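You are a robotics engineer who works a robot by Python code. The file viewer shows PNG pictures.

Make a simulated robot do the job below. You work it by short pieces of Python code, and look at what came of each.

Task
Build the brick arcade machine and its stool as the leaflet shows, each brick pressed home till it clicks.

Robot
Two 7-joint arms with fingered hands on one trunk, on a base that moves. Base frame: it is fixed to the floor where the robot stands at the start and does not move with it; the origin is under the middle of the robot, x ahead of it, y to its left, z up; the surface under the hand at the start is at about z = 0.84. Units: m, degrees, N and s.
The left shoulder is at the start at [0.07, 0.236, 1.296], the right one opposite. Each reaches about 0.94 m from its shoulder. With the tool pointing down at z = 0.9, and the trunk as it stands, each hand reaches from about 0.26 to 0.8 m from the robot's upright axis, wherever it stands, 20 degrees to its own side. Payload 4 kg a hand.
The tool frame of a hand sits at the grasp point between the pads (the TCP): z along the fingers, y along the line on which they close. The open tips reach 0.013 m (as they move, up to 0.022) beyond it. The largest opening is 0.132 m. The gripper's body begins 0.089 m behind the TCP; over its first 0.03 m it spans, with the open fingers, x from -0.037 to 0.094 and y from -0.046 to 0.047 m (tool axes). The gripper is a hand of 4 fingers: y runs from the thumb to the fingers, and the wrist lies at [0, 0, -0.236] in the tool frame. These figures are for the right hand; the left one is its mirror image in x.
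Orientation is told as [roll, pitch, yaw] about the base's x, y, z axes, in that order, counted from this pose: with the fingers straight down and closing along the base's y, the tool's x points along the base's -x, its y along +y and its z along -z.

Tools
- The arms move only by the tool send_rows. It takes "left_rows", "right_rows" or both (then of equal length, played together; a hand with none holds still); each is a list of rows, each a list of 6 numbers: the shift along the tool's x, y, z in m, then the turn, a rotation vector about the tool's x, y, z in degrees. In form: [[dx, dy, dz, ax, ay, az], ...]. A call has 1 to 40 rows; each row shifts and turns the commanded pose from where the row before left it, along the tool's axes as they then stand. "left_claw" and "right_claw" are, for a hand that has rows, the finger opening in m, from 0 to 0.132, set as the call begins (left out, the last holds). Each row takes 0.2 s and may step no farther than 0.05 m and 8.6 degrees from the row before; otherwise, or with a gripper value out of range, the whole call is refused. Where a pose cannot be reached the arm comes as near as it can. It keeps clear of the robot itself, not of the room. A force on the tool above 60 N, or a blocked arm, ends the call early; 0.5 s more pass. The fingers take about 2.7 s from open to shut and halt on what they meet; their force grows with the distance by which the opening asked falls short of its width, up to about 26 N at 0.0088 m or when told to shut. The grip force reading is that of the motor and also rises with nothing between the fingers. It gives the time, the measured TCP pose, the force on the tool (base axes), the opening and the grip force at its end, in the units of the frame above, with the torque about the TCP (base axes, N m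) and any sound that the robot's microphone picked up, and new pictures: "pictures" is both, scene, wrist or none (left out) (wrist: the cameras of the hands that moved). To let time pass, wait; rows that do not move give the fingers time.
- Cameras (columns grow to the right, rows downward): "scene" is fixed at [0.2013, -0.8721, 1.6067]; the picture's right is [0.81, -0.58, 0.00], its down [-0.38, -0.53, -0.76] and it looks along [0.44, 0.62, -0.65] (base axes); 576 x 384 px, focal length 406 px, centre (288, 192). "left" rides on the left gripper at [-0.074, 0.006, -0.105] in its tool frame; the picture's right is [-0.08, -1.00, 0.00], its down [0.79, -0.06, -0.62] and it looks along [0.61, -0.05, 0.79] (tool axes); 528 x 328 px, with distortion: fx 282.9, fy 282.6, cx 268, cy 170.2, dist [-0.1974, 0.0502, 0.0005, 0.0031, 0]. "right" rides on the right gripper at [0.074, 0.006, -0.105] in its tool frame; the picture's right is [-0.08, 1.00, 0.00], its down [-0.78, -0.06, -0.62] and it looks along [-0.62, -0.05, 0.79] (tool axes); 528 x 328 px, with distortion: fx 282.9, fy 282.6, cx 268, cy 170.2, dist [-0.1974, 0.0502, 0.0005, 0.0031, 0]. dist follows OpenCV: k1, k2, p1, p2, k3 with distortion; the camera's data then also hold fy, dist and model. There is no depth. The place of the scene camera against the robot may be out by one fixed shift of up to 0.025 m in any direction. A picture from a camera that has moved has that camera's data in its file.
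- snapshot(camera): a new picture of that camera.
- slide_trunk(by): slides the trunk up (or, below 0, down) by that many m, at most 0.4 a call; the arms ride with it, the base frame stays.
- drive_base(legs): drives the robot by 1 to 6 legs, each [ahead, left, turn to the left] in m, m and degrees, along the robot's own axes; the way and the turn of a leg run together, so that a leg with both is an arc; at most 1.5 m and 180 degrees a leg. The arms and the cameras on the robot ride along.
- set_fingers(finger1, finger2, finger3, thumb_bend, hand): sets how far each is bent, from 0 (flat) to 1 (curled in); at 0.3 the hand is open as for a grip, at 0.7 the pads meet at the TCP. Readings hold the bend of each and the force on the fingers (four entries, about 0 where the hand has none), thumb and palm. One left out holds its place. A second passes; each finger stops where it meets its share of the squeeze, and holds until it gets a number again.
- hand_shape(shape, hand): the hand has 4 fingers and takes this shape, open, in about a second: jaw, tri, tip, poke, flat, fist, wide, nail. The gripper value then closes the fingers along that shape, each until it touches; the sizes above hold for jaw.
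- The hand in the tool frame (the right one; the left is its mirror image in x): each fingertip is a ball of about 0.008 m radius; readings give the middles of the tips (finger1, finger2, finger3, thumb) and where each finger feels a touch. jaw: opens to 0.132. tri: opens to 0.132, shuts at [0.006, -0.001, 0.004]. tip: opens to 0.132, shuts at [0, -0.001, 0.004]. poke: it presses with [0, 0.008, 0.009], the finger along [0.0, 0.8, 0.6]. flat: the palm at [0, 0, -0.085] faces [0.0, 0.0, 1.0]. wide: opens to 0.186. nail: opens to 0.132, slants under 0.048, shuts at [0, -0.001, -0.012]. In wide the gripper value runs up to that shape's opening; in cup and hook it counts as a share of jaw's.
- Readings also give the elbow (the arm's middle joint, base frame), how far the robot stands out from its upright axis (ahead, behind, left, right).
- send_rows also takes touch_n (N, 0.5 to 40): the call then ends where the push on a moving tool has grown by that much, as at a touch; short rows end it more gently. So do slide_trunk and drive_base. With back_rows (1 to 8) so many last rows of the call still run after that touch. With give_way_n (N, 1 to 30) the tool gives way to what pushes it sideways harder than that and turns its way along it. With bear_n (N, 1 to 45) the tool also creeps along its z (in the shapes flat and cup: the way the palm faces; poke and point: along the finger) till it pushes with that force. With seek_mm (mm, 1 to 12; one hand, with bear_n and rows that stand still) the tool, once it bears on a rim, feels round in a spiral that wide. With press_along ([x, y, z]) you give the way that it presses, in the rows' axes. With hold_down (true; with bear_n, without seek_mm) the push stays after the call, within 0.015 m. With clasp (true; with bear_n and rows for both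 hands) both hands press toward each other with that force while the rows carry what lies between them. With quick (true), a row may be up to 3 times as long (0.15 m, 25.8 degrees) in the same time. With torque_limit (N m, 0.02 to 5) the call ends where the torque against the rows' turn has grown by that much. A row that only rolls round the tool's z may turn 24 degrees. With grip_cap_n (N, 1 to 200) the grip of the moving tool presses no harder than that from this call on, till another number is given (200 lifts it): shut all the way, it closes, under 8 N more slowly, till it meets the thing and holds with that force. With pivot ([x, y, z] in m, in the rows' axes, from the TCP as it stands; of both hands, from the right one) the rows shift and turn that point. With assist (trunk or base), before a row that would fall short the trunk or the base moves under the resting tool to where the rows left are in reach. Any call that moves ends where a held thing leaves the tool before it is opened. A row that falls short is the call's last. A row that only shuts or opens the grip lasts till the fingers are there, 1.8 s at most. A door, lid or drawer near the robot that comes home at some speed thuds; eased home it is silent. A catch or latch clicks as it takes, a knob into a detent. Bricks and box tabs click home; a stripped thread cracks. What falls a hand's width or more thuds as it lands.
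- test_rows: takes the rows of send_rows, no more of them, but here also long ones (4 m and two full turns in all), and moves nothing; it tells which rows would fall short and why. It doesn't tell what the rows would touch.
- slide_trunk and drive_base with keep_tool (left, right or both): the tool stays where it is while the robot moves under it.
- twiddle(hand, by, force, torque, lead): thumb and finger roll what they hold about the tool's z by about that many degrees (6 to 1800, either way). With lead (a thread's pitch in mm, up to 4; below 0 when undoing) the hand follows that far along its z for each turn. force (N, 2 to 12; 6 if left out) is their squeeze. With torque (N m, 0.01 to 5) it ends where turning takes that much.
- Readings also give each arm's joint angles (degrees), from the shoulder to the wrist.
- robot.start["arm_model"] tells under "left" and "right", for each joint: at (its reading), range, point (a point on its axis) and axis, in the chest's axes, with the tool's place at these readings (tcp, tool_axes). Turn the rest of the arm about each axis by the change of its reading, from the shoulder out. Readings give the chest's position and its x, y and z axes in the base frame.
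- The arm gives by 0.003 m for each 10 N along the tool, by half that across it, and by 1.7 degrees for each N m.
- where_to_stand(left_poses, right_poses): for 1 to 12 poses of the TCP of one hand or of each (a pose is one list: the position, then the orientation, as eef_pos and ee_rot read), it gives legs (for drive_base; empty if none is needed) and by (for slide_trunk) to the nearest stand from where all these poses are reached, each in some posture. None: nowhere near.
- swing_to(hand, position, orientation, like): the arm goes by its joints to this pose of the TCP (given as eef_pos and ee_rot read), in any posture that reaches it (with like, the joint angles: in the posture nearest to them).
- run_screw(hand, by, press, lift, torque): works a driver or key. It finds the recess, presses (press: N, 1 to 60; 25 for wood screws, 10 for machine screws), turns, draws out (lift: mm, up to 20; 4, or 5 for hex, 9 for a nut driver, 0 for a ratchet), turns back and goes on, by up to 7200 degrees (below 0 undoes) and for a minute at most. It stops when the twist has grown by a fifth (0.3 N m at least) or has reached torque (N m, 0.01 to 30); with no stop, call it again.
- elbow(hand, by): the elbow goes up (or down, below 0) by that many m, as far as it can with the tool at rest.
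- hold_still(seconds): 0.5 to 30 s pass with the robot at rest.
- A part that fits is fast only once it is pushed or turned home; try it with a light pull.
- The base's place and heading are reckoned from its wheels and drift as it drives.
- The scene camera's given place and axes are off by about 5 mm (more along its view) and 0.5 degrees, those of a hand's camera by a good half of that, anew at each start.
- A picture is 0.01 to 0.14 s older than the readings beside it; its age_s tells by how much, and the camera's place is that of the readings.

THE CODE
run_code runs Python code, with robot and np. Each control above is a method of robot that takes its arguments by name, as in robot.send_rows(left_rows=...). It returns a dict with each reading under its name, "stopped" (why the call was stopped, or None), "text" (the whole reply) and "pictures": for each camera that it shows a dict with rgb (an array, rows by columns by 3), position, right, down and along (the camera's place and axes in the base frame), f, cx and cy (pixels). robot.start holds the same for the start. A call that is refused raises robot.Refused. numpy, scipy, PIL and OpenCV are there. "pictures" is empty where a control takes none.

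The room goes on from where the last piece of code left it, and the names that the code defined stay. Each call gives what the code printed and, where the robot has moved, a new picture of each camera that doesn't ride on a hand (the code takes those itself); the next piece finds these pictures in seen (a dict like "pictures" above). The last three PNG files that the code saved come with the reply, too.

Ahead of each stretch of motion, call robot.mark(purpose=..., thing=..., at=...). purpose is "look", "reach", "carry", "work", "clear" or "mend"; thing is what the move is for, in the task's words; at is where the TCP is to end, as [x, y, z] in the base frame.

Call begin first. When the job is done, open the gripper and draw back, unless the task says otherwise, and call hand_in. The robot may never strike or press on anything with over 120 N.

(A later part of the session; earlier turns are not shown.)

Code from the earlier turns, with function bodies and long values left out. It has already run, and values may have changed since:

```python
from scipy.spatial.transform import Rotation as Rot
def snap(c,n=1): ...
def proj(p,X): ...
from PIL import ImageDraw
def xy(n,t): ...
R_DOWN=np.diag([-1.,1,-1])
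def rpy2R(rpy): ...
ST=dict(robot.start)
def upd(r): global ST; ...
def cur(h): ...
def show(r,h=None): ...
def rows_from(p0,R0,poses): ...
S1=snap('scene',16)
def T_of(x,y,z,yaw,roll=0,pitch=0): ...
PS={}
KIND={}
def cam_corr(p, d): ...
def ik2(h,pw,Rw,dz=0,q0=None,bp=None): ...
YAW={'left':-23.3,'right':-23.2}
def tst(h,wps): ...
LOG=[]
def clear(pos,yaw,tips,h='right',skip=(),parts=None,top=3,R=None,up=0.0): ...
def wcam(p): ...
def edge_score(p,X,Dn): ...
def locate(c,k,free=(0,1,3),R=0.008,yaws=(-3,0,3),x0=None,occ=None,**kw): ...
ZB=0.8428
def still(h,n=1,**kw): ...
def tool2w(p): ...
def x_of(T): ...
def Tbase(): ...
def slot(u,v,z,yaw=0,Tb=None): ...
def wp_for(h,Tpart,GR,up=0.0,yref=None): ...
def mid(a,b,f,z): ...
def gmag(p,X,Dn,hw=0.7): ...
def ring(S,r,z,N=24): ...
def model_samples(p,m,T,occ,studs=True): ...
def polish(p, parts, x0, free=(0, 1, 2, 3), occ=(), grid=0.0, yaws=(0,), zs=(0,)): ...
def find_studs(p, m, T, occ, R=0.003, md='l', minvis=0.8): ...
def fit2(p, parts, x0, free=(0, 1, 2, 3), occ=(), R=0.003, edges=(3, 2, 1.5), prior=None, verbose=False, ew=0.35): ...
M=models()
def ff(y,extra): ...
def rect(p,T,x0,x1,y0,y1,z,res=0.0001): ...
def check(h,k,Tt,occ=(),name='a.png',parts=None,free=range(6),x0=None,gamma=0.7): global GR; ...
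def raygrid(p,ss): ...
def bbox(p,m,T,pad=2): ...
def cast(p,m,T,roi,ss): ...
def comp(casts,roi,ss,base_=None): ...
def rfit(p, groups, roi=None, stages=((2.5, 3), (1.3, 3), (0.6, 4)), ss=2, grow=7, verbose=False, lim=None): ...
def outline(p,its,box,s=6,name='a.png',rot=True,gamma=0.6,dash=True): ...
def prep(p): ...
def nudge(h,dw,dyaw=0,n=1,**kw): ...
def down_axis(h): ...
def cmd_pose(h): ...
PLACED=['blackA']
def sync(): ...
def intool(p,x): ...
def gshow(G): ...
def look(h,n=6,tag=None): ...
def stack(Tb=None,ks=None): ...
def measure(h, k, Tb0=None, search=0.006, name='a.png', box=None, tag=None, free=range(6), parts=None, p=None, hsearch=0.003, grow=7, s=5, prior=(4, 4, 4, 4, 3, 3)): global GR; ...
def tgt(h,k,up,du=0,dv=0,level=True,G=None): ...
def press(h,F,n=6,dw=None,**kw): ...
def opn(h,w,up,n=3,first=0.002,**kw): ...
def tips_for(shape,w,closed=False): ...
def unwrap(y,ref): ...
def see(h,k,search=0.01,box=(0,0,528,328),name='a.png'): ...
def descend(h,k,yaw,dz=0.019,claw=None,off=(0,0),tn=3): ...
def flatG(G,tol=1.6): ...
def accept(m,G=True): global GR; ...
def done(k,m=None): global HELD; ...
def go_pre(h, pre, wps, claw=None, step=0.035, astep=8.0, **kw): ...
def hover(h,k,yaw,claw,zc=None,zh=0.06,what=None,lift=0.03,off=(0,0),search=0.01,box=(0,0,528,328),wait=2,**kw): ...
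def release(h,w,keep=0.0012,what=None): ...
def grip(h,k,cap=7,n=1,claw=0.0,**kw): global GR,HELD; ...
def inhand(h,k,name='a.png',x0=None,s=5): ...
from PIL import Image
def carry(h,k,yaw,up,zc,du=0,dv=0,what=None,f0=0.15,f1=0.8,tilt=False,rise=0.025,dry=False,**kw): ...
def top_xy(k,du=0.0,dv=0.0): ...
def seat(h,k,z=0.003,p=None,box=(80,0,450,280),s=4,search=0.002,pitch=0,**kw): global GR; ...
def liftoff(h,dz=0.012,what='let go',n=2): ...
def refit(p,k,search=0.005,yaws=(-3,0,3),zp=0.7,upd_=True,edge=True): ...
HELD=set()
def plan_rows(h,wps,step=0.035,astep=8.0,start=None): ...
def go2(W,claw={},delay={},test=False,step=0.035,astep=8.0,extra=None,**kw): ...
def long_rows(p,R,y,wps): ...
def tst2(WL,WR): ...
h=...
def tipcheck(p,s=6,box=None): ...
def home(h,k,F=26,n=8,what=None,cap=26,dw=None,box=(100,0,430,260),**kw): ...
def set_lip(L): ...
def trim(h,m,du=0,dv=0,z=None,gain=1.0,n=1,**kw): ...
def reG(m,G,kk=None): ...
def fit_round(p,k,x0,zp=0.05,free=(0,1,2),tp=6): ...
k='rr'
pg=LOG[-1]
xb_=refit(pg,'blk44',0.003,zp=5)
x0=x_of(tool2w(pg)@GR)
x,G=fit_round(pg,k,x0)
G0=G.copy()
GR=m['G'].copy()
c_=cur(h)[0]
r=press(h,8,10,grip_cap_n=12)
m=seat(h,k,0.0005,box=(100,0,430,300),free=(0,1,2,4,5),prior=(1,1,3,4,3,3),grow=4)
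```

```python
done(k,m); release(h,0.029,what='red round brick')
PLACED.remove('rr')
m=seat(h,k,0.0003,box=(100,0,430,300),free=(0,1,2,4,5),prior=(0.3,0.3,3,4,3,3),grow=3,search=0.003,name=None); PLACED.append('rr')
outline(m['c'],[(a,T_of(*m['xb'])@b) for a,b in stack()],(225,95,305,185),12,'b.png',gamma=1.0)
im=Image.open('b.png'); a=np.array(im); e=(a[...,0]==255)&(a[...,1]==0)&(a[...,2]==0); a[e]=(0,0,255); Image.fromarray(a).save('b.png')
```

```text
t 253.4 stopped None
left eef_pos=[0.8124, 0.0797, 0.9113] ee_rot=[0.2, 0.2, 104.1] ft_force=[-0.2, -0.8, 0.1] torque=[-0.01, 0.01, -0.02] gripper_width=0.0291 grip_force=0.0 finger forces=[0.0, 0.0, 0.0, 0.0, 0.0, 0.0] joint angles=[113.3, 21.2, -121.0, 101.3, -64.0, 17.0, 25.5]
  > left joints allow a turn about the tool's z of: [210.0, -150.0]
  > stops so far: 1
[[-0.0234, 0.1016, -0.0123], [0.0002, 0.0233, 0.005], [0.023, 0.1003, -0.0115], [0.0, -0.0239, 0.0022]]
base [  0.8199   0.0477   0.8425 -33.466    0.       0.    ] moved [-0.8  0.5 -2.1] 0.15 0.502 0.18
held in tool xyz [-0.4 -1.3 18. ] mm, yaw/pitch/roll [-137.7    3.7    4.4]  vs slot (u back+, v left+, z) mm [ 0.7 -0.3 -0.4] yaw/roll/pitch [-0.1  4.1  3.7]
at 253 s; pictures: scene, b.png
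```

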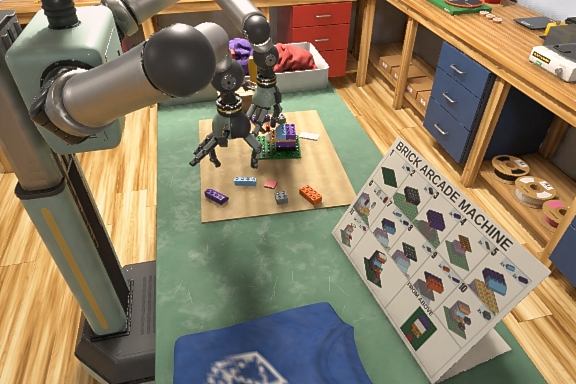

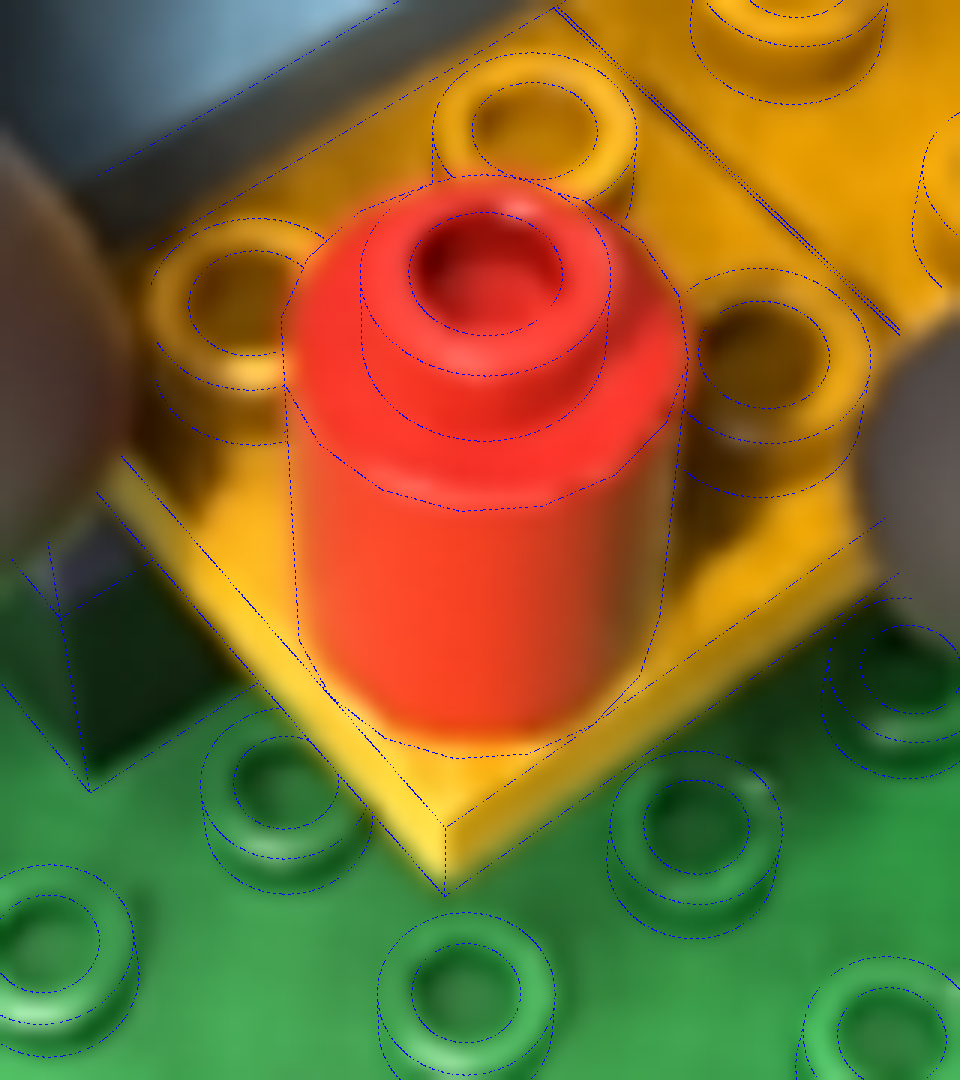

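```python
PS['base']=m['xb']; sync()
k='pur4'; P=PS[k]; y=P[3]+90
print(clear(np.r_[P[:2],ZB+0.02],y,tips_for('tip',0.077),h='left',skip=(k,),up=0.03))
for o in ((0.093,-0.004),(0.088,-0.001),(0.079,0.0045)):
    t=tips_for('tip',0.06); t[[0,2],1:]=o; print(o,clear(np.r_[P[:2],ZB+0.02],y,t,h='left',skip=(k,)))
print(clear(np.r_[P[:2],ZB+0.02],y-180,tips_for('tip',0.06,True),h='left',skip=(k,)))
tst('left',[[P[0],P[1],0.95,y],[P[0],P[1],0.862,y],[*top_xy(k)[:2],0.97,146],[*top_xy(k)[:2],0.925,146]])
```

```text
[(np.float64(10.4), 'grey2', 3, 2), (np.float64(13.3), 'blk44', 2, 2), (np.float64(61.2), 'base', 0, 2)]
(0.093, -0.004) [(np.float64(4.4), 'blk44', 2, 2), (np.float64(11.6), 'grey2', 3, 2), (np.float64(55.1), 'base', 0, 2)]
(0.088, -0.001) [(np.float64(1.4), 'blk44', 2, 2), (np.float64(11.6), 'grey2', 3, 2), (np.float64(53.2), 'base', 0, 2)]
(0.079, 0.0045) [(np.float64(-0.6), 'blk44', 2, 2), (np.float64(11.6), 'grey2', 3, 2), (np.float64(51.1), 'base', 0, 2)]
[(np.float64(-6.0), 'grey2', 2, 2), (np.float64(25.0), 'blk44', 3, 2), (np.float64(78.1), 'bsl', 5, 0)]
['every row is in reach']
at 253 s; pictures: scene
```

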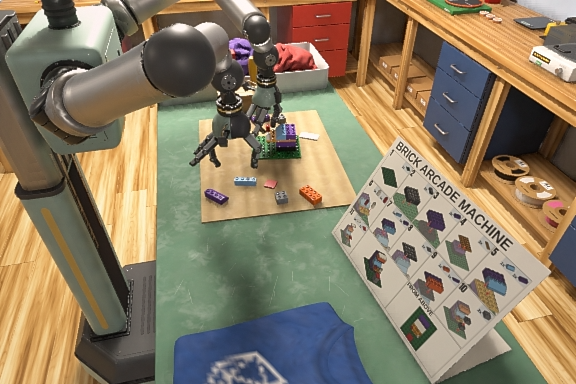

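```python
def arm_clear(h,pos,yaw,q0=None):
    q,e,Pj=ik2(h,pos,rpy2R([0,0,yaw]),q0=ST[h+'_joint angles'] if q0 is None else q0); R=rpy2R([0,0,yaw]); sx=1 if h=='right' else -1
    segs={'fore':(Pj[3],Pj[4],0.05),'wrist':(Pj[4],Pj[6],0.045),'hand':(Pj[6],np.array(pos)+R@[0,0,-0.1],0.047),'cam':(np.array(pos)+R@[sx*0.076,0.006,-0.11],np.array(pos)+R@[sx*0.05,0,-0.12],0.02)}
    out={}
    for nm,(a,b,rad) in segs.items():
        A=a+np.linspace(0,1,30)[:,None]*(b-a); d=[]
        for n0 in (0.635,0.715):
            B=np.c_[np.tile(xy(n0,0.66)[:2],(20,1)),np.linspace(0.9,1.06,20)]; d.append(np.linalg.norm(A[:,None]-B[None],axis=2).min()-rad-0.018)
        out[nm]=round(min(d)*1000)
    return np.round(q),round(e,1),out
print(arm_clear('left',[P[0],P[1],0.862],87), arm_clear('left',[P[0],P[1],0.90],87))
print(arm_clear('left',[*PS['blk44'][:2],0.857],108),arm_clear('left',[*PS['blk44'][:2],0.857],198),arm_clear('left',[*PS['blk44'][:2],0.857],18))
# where the screwdrivers are, drawn into the scene picture
Sn=snap('scene',3); cn=cam_corr(Sn,S1['d']); c0=cam_corr(S1,S1['d'])
im=Image.fromarray(S1['rgb']).crop((190,20,310,140)).resize((960,960),Image.BICUBIC); d=ImageDraw.Draw(im)
for n0 in (0.635,0.715):
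    for z in (0.91,0.95,1.0,1.07):
        u,v=proj(c0,np.array([[*xy(n0,0.66)[:2],z]]))[0]; x_,y_=(u+.5-190)*8,(v+.5-20)*8; d.ellipse([x_-4,y_-4,x_+4,y_+4],fill=(0,255,255))
im.save('a.png')
```

```text
(array([ 111.,   40., -129.,  103.,  -63.,   10.,  -10.]), np.float64(0.0), {'fore': 105, 'wrist': 66, 'hand': 64, 'cam': 25}) (array([ 117.,   40., -130.,  105.,  -64.,   14.,   -9.]), np.float64(0.0), {'fore': 135, 'wrist': 68, 'hand': 64, 'cam': 25})
(array([ 113.,   47., -129.,  127.,  -63.,   -0.,   26.]), np.float64(0.0), {'fore': 107, 'wrist': 87, 'hand': 85, 'cam': 85}) (array([ 110.,   48., -125.,  127.,  -66.,   -1.,  116.]), np.float64(0.0), {'fore': 104, 'wrist': 87, 'hand': 85, 'cam': 153}) (array([ 114.,   46., -131.,  127.,  -62.,    0.,  -63.]), np.float64(0.0), {'fore': 109, 'wrist': 87, 'hand': 85, 'cam': 60})
at 253 s; pictures: a.png
```

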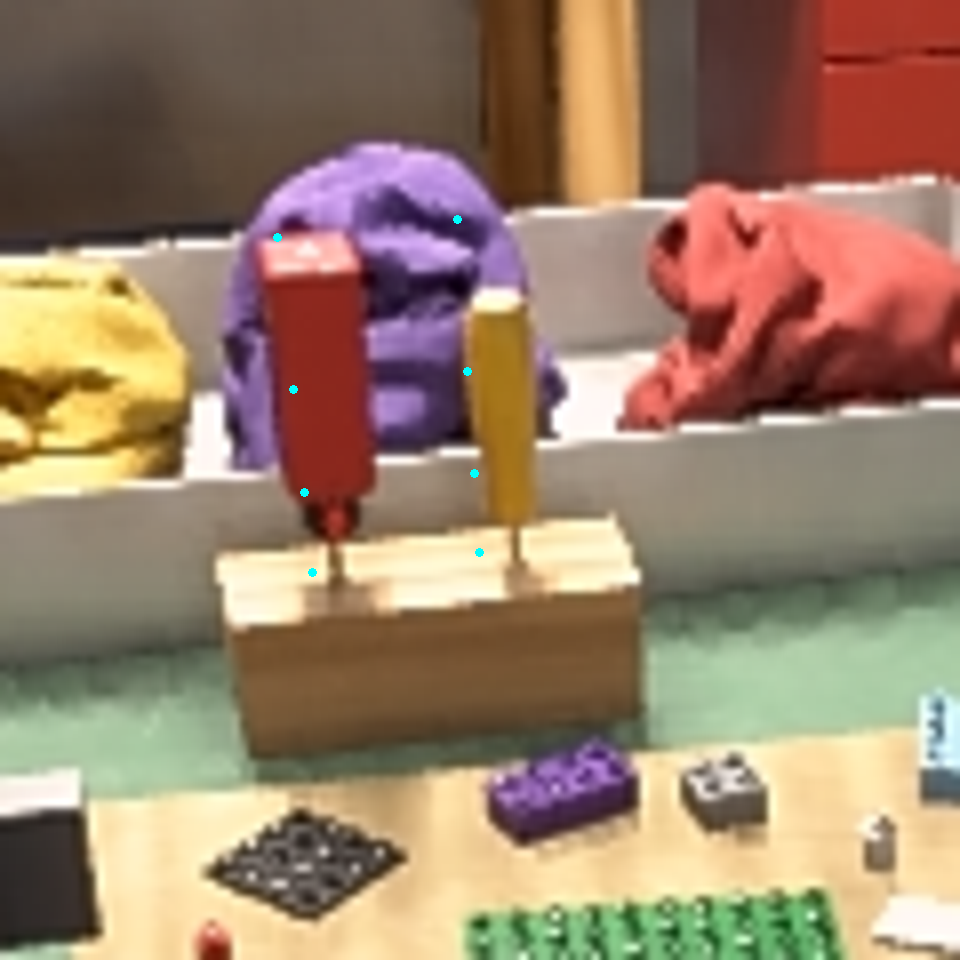

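```python
cl=[clear(cur(h)[0],YAW[h],tips_for('tip',w_),h='left',up=0.02,top=1)[0] for w_ in (0.029,0.04,0.05,0.06,0.077)]; print(cl)
p=hover(h,k,87,0.077 if min(c_[0] for c_ in cl)>3 else None,zh=0.055,what='purple 2x4 brick (step 7)',lift=0.028,zc=0.945,wait=0)
```

```text
[(np.float64(2.6), 'bsl', 3, 2), (np.float64(4.1), 'bsl', 3, 2), (np.float64(7.0), 'bsl', 3, 2), (np.float64(10.6), 'bsl', 3, 2), (np.float64(16.9), 'bsl', 3, 2)]
t 256.0 stopped None
left eef_pos=[0.8712, 0.2236, 0.8999] ee_rot=[0.3, 0.1, 87.1] ft_force=[-0.5, -0.4, -0.8] torque=[0.02, 0.02, -0.02] gripper_width=0.0291 grip_force=0.0 finger forces=[0.1, 0.1, 0.0, 0.1, 0.0, 0.0] joint angles=[115.3, 41.5, -127.2, 105.0, -66.0, 13.2, -9.2]
  > left joints allow a turn about the tool's z of: [170.0, -180.0]
  > stops so far: 1
pur4 edge [ 0.8729  0.2204  0.8429 -3.1004] render [ 0.8728  0.2207  0.8435 -3.1979] moved [ 3.4 -1.2  0.6] 0.441 0.03
    in tool xyz [ 2.7 -2.1 56.4] mm, yaw/pitch/roll [-90.3  -0.3   0.1]
at 256 s; pictures: scene, a.png
```

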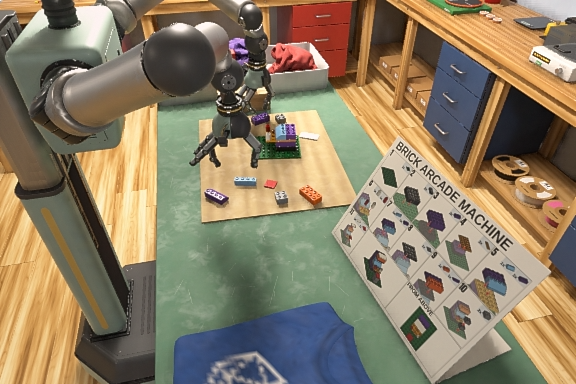

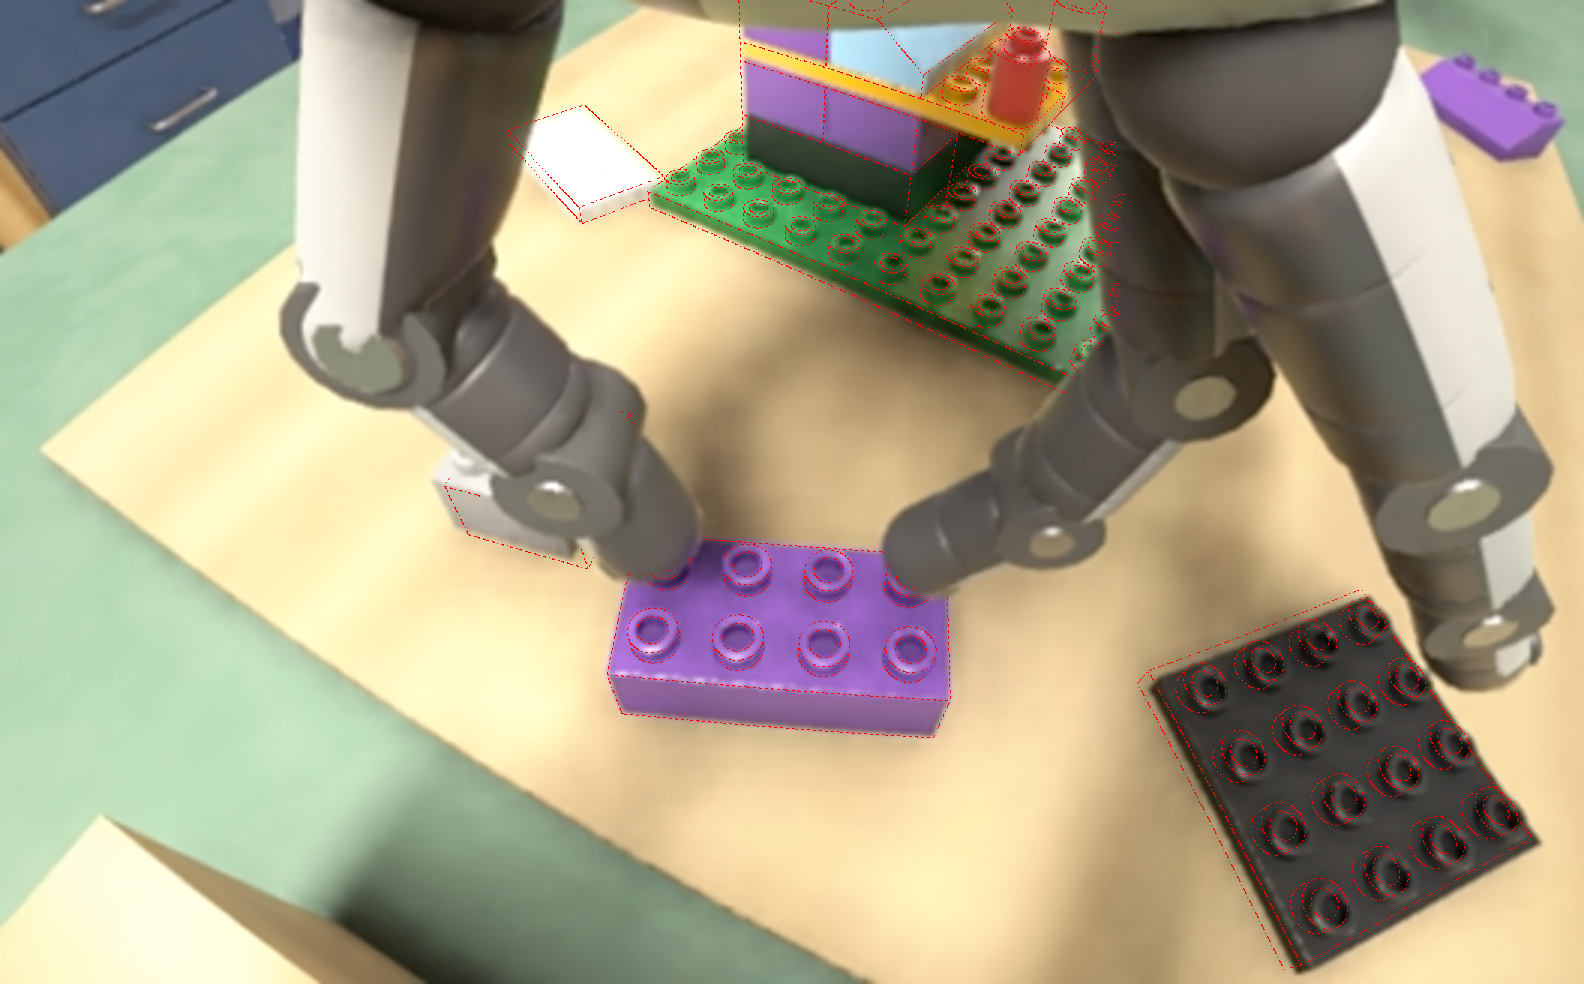

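```python
def down_to(h,G,target=(0,-0.001,0.019),dyaw=0,claw=None,slow=0,tn=3,n=4,tilt=0):
    # G: the part in the tool; rows that bring it to target
    d=G[:3,3]-np.array(target); rows=[]; R0=cur(h)[1]; poses=[]; p0=np.zeros(3)
    zs=list(np.arange(1,slow+1)*0.0025)+list(np.linspace(slow*0.0025,d[2],n+1)[1:]); N=len(zs); nl=max(2,min(N,slow or 2))
    for i,z in enumerate(zs):
        f=min(1,(i+1)/nl); poses.append((np.array([d[0]*f,d[1]*f,z]),Rot.from_euler('zx',[-dyaw*f,tilt*f],degrees=True).as_matrix()))
    rows=rows_from(p0,np.eye(3),poses); a={h+'_rows':rows}
    if claw is not None: a[h+'_claw']=claw
    r=upd(robot.send_rows(**a,touch_n=tn)); YAW[h]=unwrap(ST[h+'_ee_rot'][2],YAW[h]); show(r,h); return r
def yaw_in(G,per=90): return (Rot.from_matrix(R_DOWN@G[:3,:3]).as_euler('ZYX',degrees=True)[0]+per/2)%per-per/2
refit(p,'blk44',0.003,zp=3); refit(p,'grey2',0.004,zp=1)
G=intool(p,PS[k]); r=down_to(h,G,(0,-0.001,0.0195),yaw_in(G),claw=0.077,slow=4)
p=see(h,k,0.004,(90,40,440,260),'b.png'); G=intool(p,PS[k])
```

```text
blk44 edge [ 0.7539  0.2488  0.8437 17.955 ] render [ 0.7531  0.2484  0.8428 17.9721] moved [-2.7  1.1 -0.9] 0.364 0.02 | in tool xyz [-18.9 118.9  57.7] mm, yaw/pitch/roll [-69.1  -0.3  -0. ]
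grey2 edge [  0.9332   0.1785   0.8428 -15.6238] render [  0.9332   0.1783   0.8423 -15.5993] moved [ 3.8 -1.9 -0.4] 0.426 0.16 | in tool xyz [ 42.  -64.5  57.3] mm, yaw/pitch/roll [-102.7   -0.3    0.2]
t 258.3 stopped None
left eef_pos=[0.8722, 0.2196, 0.8597] ee_rot=[0.1, -0.3, 86.6] ft_force=[-0.4, 0.2, -0.5] torque=[0.0, 0.02, -0.01] gripper_width=0.0765 grip_force=0.1 finger forces=[0.0, 0.1, 0.0, 0.1, 0.1, 0.1] joint angles=[109.2, 40.6, -125.9, 103.0, -64.6, 8.9, -10.1]
  > left joints allow a turn about the tool's z of: [160.0, -180.0]
  > stops so far: 1
pur4 edge [ 0.8738  0.2214  0.8435 -3.1871] render [ 0.8738  0.2206  0.8421 -3.1282] moved [ 1.  -0.1 -1.3] 0.453 0.04
    in tool xyz [-1.  -1.6 17.6] mm, yaw/pitch/roll [-89.7  -0.1  -0.3]
at 258 s; pictures: scene, b.png
```

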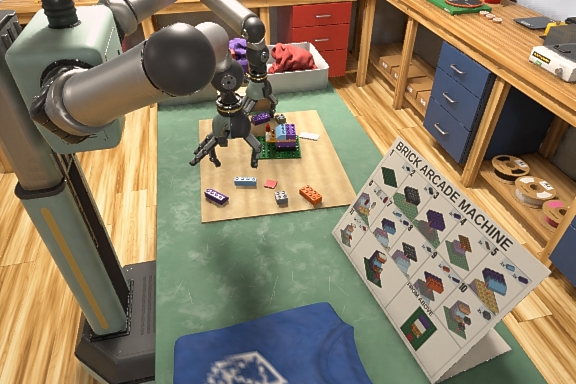

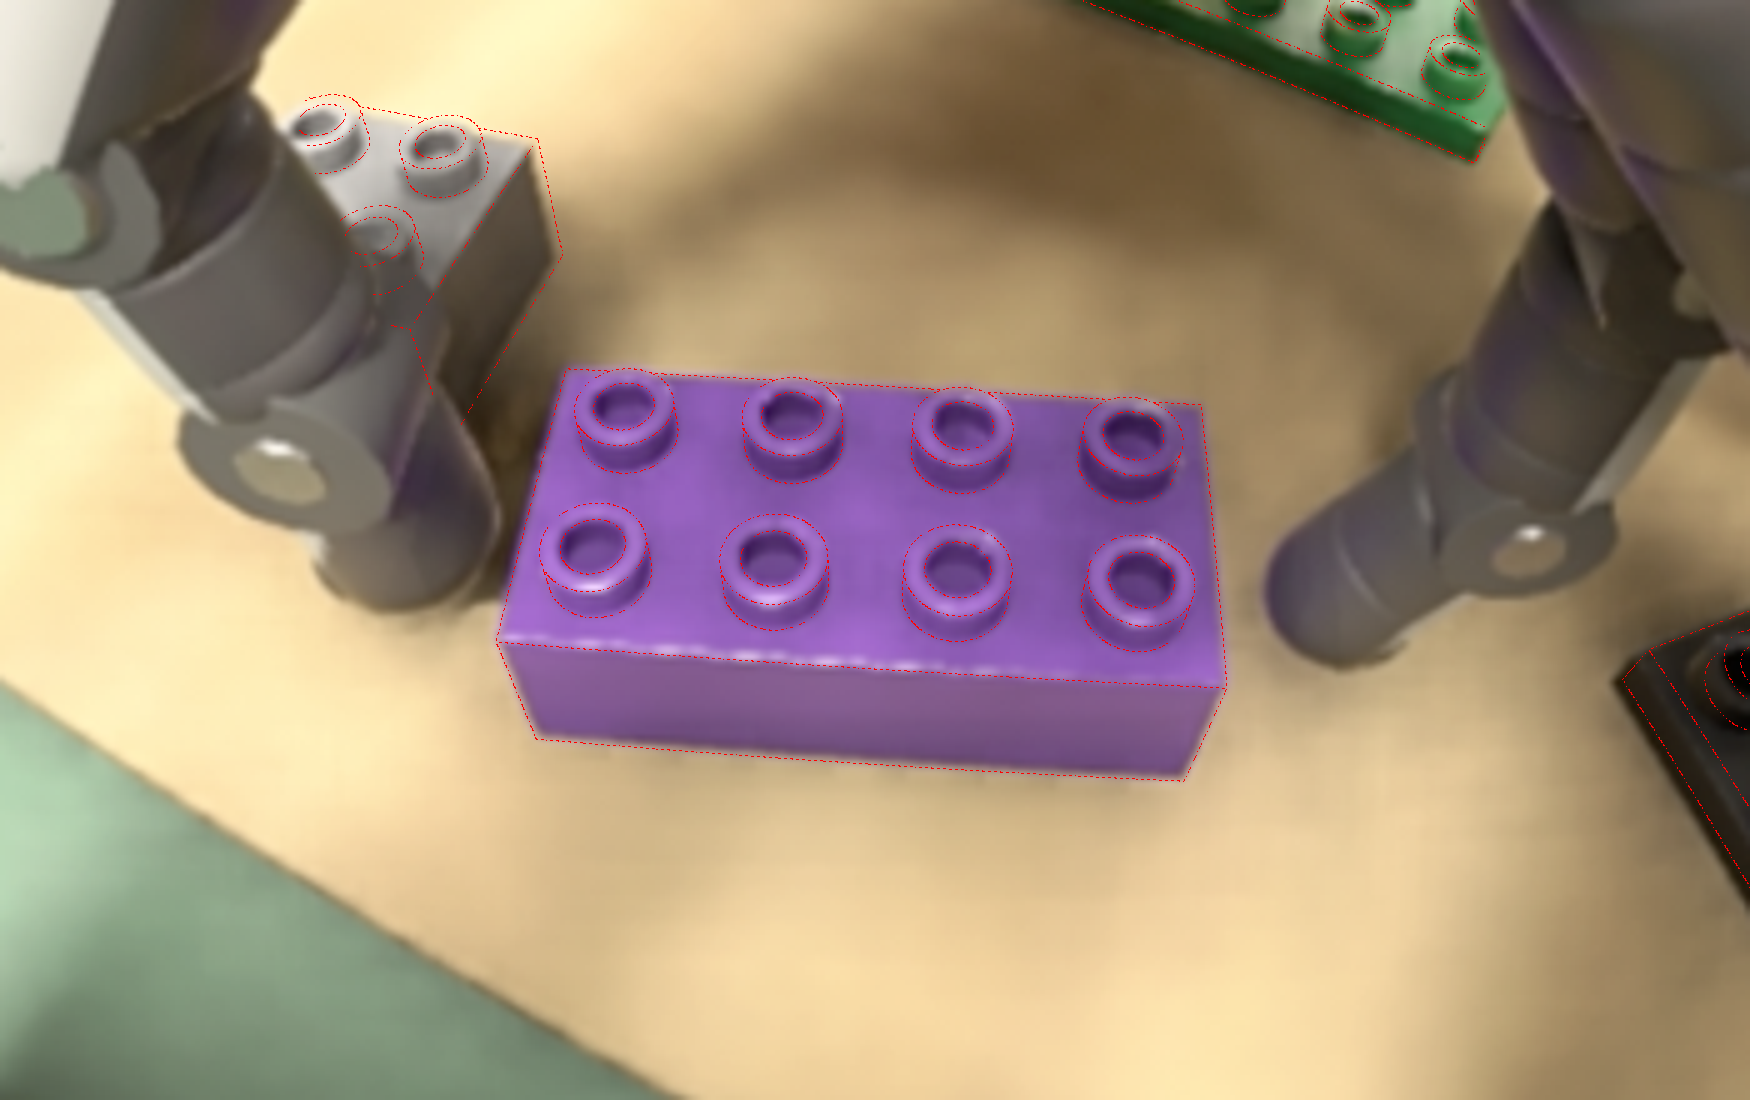

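```python
def take(h,k,G,target=(0,-0.0012,0.019),cap=7,ymove=False):
    global GR,HELD
    d=G[:3,3]-np.array(target); d[1]=d[1] if ymove else 0; d=np.clip(d,-0.003,0.003)
    if np.abs(d).max()>0.0007: upd(robot.send_rows(**{h+'_rows':[[float(v) for v in d]+[0,0,0]]}))
    else: d=d*0
    r=still(h,1,claw=0.0,grip_cap_n=cap); show(r,h); print(r[h+'_fingertips'],r.get(h+'_touch')); HELD={k}
    GR=G.copy(); GR[:3,3]-=d; GR[1,3]=target[1]; GR=flatG(GR); return r
r=take(h,k,G)
if 0.05<r[h+'_gripper_width']<0.07:
    r=carry(h,k,146,0.012,0.965,what='purple 2x4 brick (step 7)',rise=0.045,f0=0.2,f1=0.85)
    if not r['stopped']: m=measure(h,k,box=(100,0,430,300),s=4)
```

```text
t 260.2 stopped None
left eef_pos=[0.8711, 0.2194, 0.8633] ee_rot=[0.1, -0.3, 86.6] ft_force=[0.6, 0.1, 0.0] torque=[-0.03, -0.01, 0.0] gripper_width=0.0596 grip_force=7.0 finger forces=[0.0, 4.5, 0.0, 0.1, 4.6, 0.1] joint angles=[109.5, 40.8, -125.9, 103.1, -64.8, 9.1, -10.3]
  > left joints allow a turn about the tool's z of: [160.0, -180.0]
  > stops so far: 1
[[-0.0228, 0.099, -0.0087], [-0.0001, 0.0372, 0.0055], [0.0228, 0.0997, -0.0092], [0.0, -0.0404, 0.0037]] [None, [0.0002, 0.0314, 0.0054], None, [-0.0007, -0.032, 0.0029]]
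to [  0.8593   0.0202   0.9439 146.2622   0.       0.    ]
t 263.1 stopped None
left eef_pos=[0.8603, 0.0224, 0.9411] ee_rot=[0.4, 0.4, 146.1] ft_force=[0.3, 0.5, -0.5] torque=[0.0, 0.01, -0.01] gripper_width=0.0733 grip_force=7.2 finger forces=[0.1, 6.8, 0.1, 0.0, 6.8, 0.0] joint angles=[110.2, 12.7, -116.1, 81.0, -71.0, 22.4, 57.3]
  > left joints allow a turn about the tool's z of: [250.0, -120.0]
  > stops so far: 1
[[-0.0227, 0.0779, 0.0042], [-0.0001, 0.0372, 0.0055], [0.0226, 0.0768, 0.004], [0.0, -0.0404, 0.0037]]
base [  0.8195   0.0498   0.8424 -33.668    0.       0.    ] moved [-0.4  2.1 -0.2] -0.2 0.564 0.02
held in tool xyz [ 0.1 -1.6 18.9] mm, yaw/pitch/roll [-90.2  -0.3   0.4]  vs slot (u back+, v left+, z) mm [1.3 1.3 9.4] yaw/roll/pitch [-0.4 -0.1  0. ]
at 263 s; pictures: scene, a.png
```

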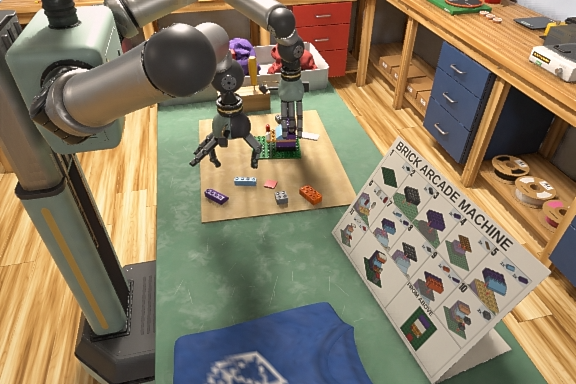

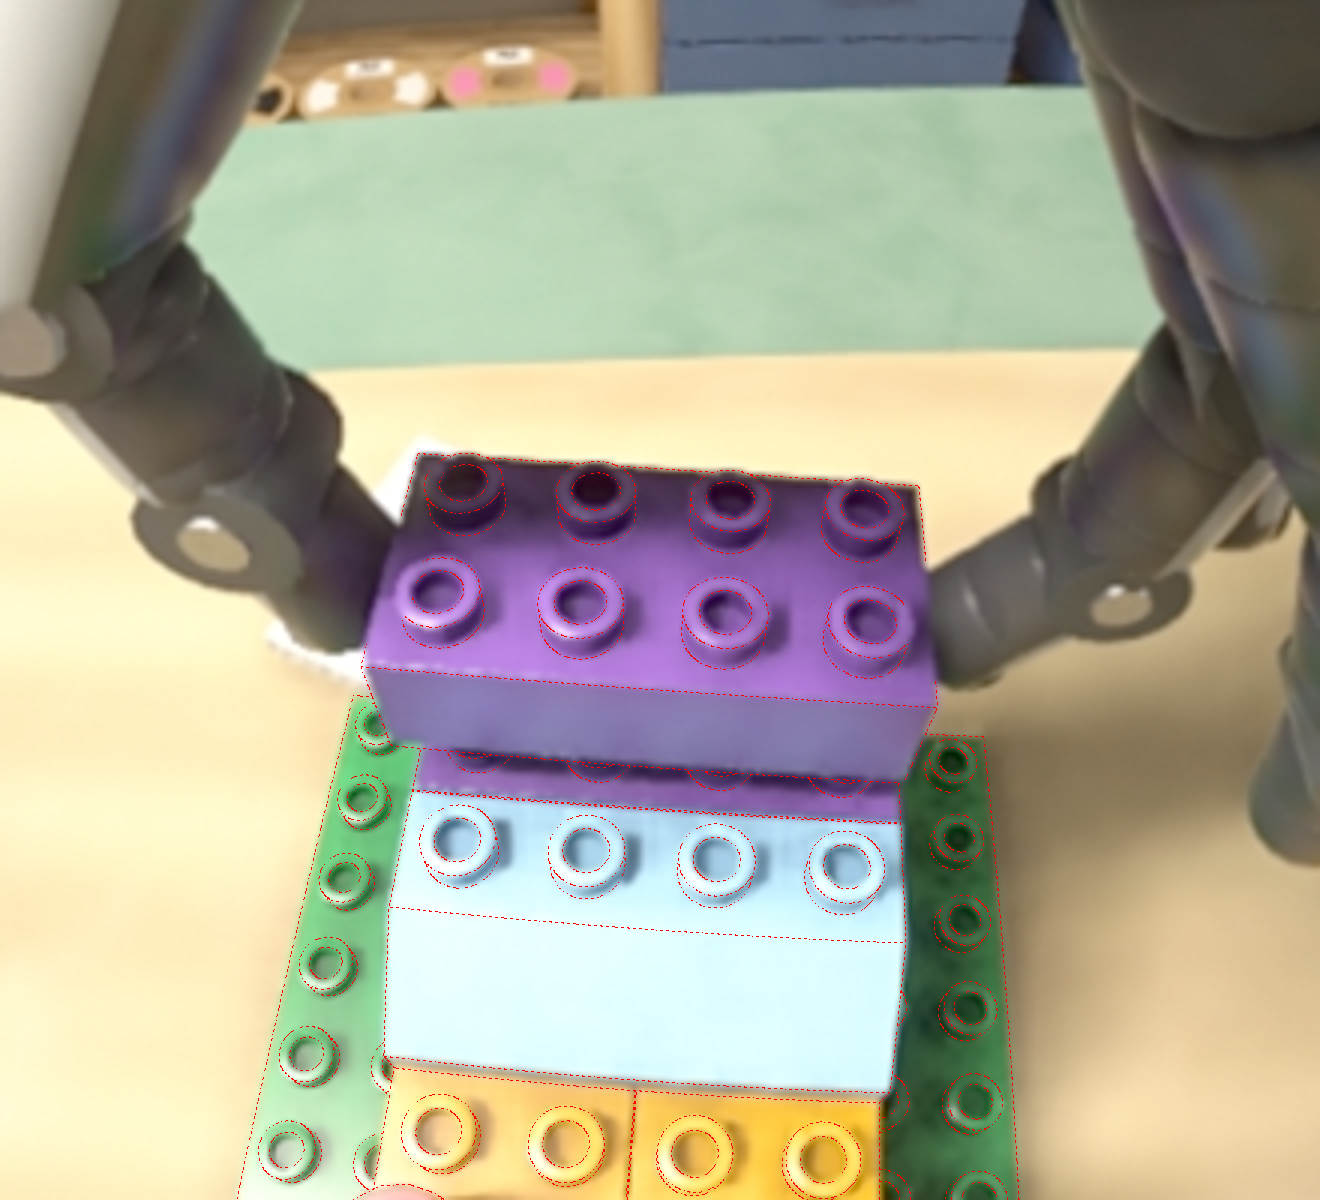

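```python
accept(m); r=trim(h,m,z=0.006,n=3)
m=measure(h,k,search=0,hsearch=0,box=(100,0,430,300),s=4)
```

```text
t 264.7 stopped None
left eef_pos=[0.8599, 0.0218, 0.9395] ee_rot=[0.4, 0.4, 146.8] ft_force=[-0.5, 0.5, 0.1] torque=[-0.01, 0.0, 0.02] gripper_width=0.0733 grip_force=6.7 finger forces=[0.1, 6.7, 0.0, 0.0, 6.6, 0.1] joint angles=[109.9, 12.7, -116.0, 81.2, -71.2, 22.1, 57.9]
  > left joints allow a turn about the tool's z of: [250.0, -120.0]
  > stops so far: 1
base [  0.8206   0.0486   0.843  -33.5198   0.       0.    ] moved [ 1.1 -1.1  0.6] 0.15 0.568 0.03
held in tool xyz [ 0.2 -1.7 19.1] mm, yaw/pitch/roll [-90.1  -0.4   0.3]  vs slot (u back+, v left+, z) mm [-0.1  0.9  7.1] yaw/roll/pitch [ 0.2 -0.  -0.1]
at 265 s; pictures: scene, a.png
```

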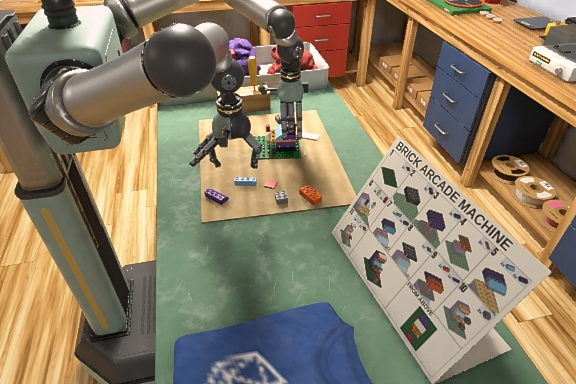

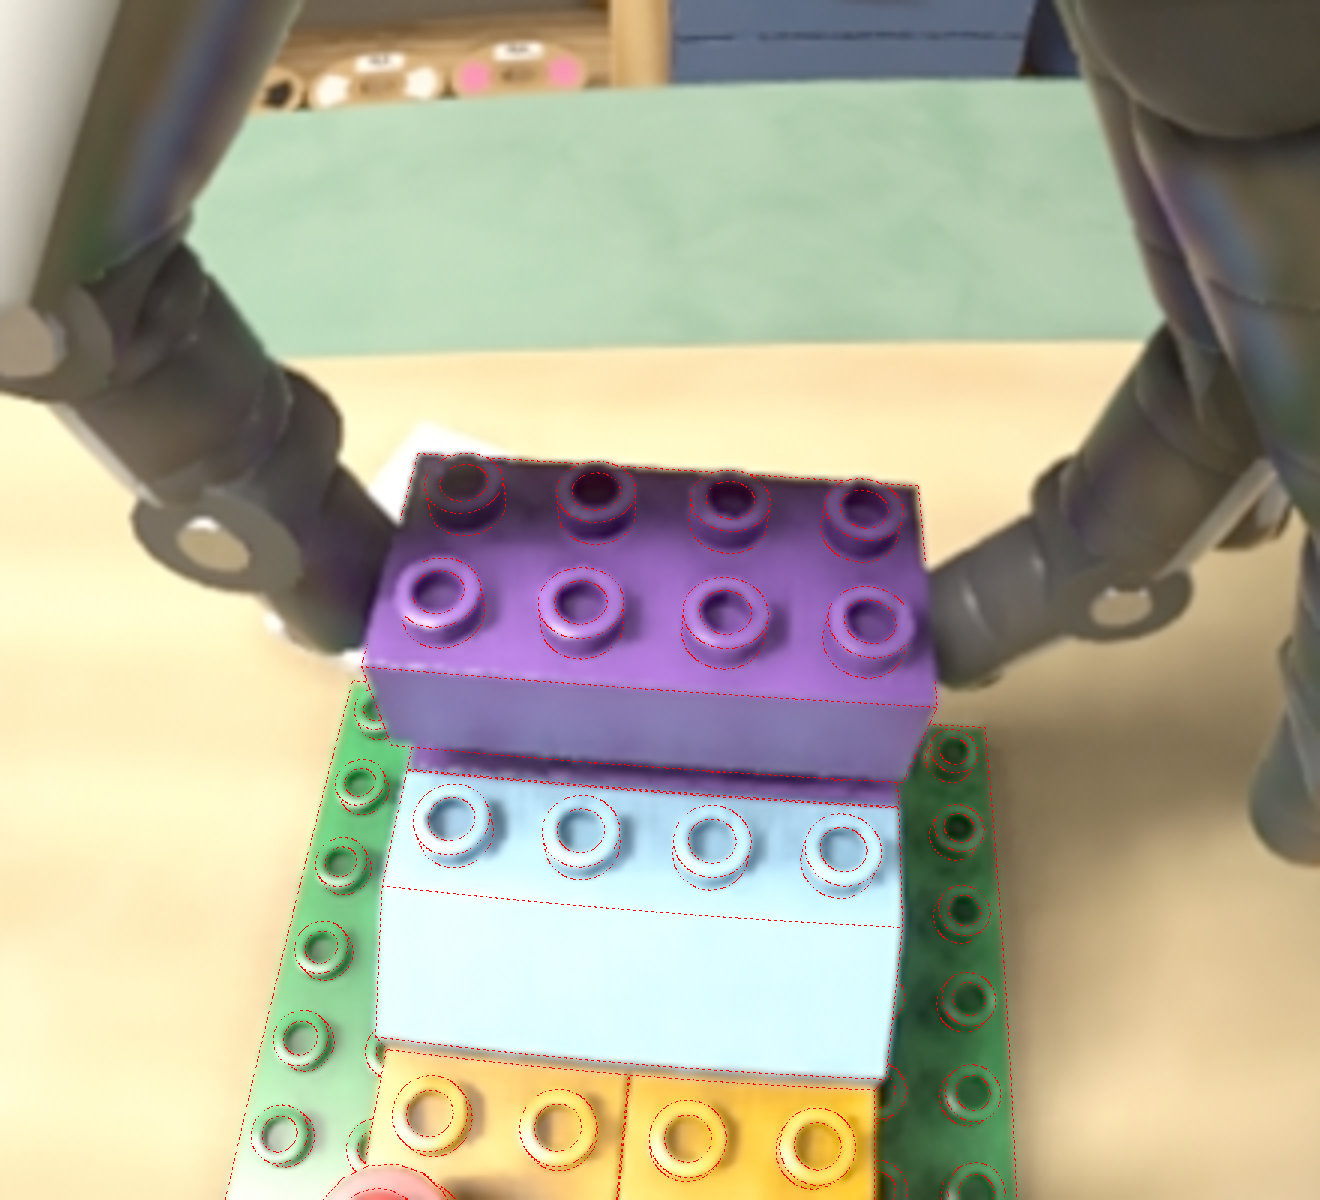

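```python
accept(m); r=trim(h,m,dv=0.0001,z=0.0057,n=2)
m=measure(h,k,search=0,hsearch=0,box=(100,0,430,300),s=4)
def ok(m,t=0.00055): return np.abs(m['d'][:2]).max()<t and (M[KIND[k]]['rnd'] or abs(m['d'][3])<0.7)
if ok(m):
    accept(m); r,m=home(h,k,30,9,'purple 2x4 brick (step 7)',box=(100,0,430,300))
```

```text
t 265.3 stopped None
left eef_pos=[0.8577, 0.0199, 0.9388] ee_rot=[0.2, 0.2, 146.9] ft_force=[0.5, -0.5, -0.4] torque=[0.0, 0.01, -0.02] gripper_width=0.0733 grip_force=6.7 finger forces=[0.0, 6.8, 0.0, 0.0, 6.6, 0.0] joint angles=[109.8, 12.6, -115.8, 81.4, -71.1, 22.0, 58.3]
  > left joints allow a turn about the tool's z of: [250.0, -120.0]
  > stops so far: 1
base [  0.8204   0.0479   0.8433 -33.4183   0.       0.    ] moved [-0.2 -0.7  0.3] 0.1 0.532 0.02
held in tool xyz [ 0.4 -1.7 19.2] mm, yaw/pitch/roll [-90.1  -0.4   0.1]  vs slot (u back+, v left+, z) mm [-1.  -1.3  5.9] yaw/roll/pitch [ 0.2  0.2 -0.1]
at 265 s; pictures: scene, a.png
```

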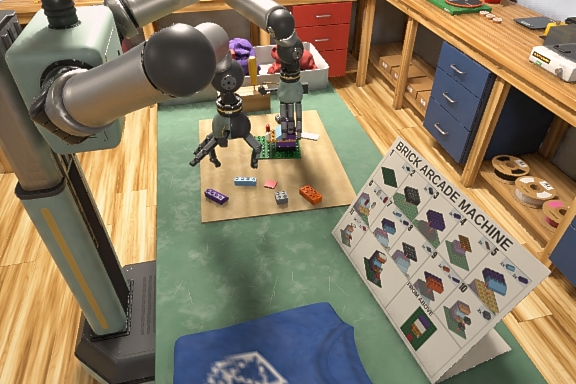

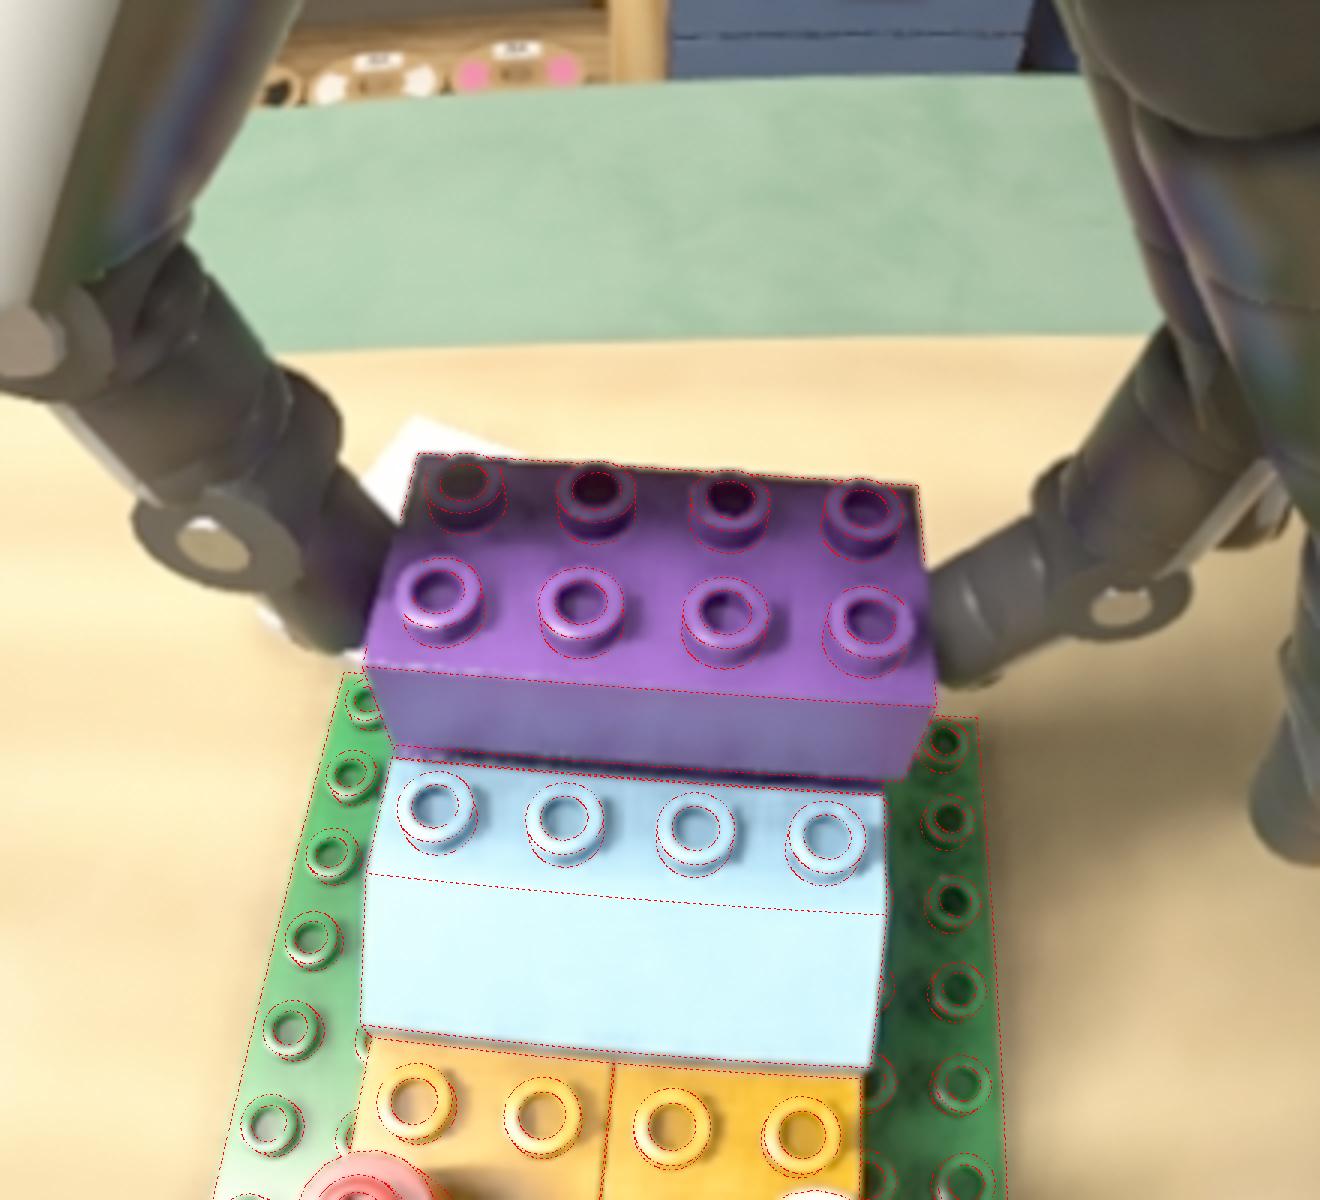

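```python
accept(m); r=trim(h,m,z=0.0059,n=2,gain=0.85)
m=measure(h,k,search=0,hsearch=0,box=(100,0,430,300),s=4)
if ok(m):
    accept(m); r,m=home(h,k,30,9,'purple 2x4 brick (step 7)',box=(100,0,430,300))
```

```text
t 265.9 stopped None
left eef_pos=[0.859, 0.0195, 0.9394] ee_rot=[0.4, 0.2, 146.1] ft_force=[-0.3, 0.3, -0.2] torque=[0.0, -0.01, -0.01] gripper_width=0.0733 grip_force=7.3 finger forces=[0.0, 6.7, 0.1, 0.1, 6.7, 0.0] joint angles=[109.8, 12.4, -116.1, 80.8, -71.1, 22.3, 57.3]
  > left joints allow a turn about the tool's z of: [250.0, -120.0]
  > stops so far: 1
base [  0.82     0.0477   0.8436 -33.6032   0.       0.    ] moved [-0.4 -0.2  0.3] -0.18 0.574 0.02
held in tool xyz [ 0.2 -1.7 19.1] mm, yaw/pitch/roll [-90.1  -0.4   0.3]  vs slot (u back+, v left+, z) mm [ 0.4 -0.4  6.4] yaw/roll/pitch [-0.4 -0.   0.1]
t 268.0 stopped None
left eef_pos=[0.8592, 0.0205, 0.9294] ee_rot=[0.2, 0.7, 146.5] ft_force=[-0.9, 3.6, 28.0] torque=[0.09, -0.05, 0.02] gripper_width=0.0576 grip_force=26.3 finger forces=[0.0, 27.5, 0.0, 0.0, 30.0, 0.0] joint angles=[108.4, 12.2, -116.3, 80.1, -70.5, 20.9, 57.2]
  > left joints allow a turn about the tool's z of: [240.0, -120.0]
  > heard: click
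  > stops so far: 1
mean [-0.64, 2.68, 20.33] [[-0.0231, 0.0786, 0.0033], [-0.0007, 0.0352, 0.0039], [0.023, 0.0784, 0.004], [0.0002, -0.0387, 0.0028]]
[None, [-0.0003, 0.0315, 0.0038], None, [0.0002, -0.0329, 0.0035]]
base [  0.82     0.0485   0.8434 -33.4479   0.       0.    ] moved [-0.1  0.7 -0.2] 0.16 0.533 0.01
held in tool xyz [ 0.5 -1.8 16.8] mm, yaw/pitch/roll [-90.1   0.2   0.7]  vs slot (u back+, v left+, z) mm [ 0.9 -0.  -1.2] yaw/roll/pitch [-0.2 -0.4 -0. ]
at 268 s; pictures: scene, a.png
```

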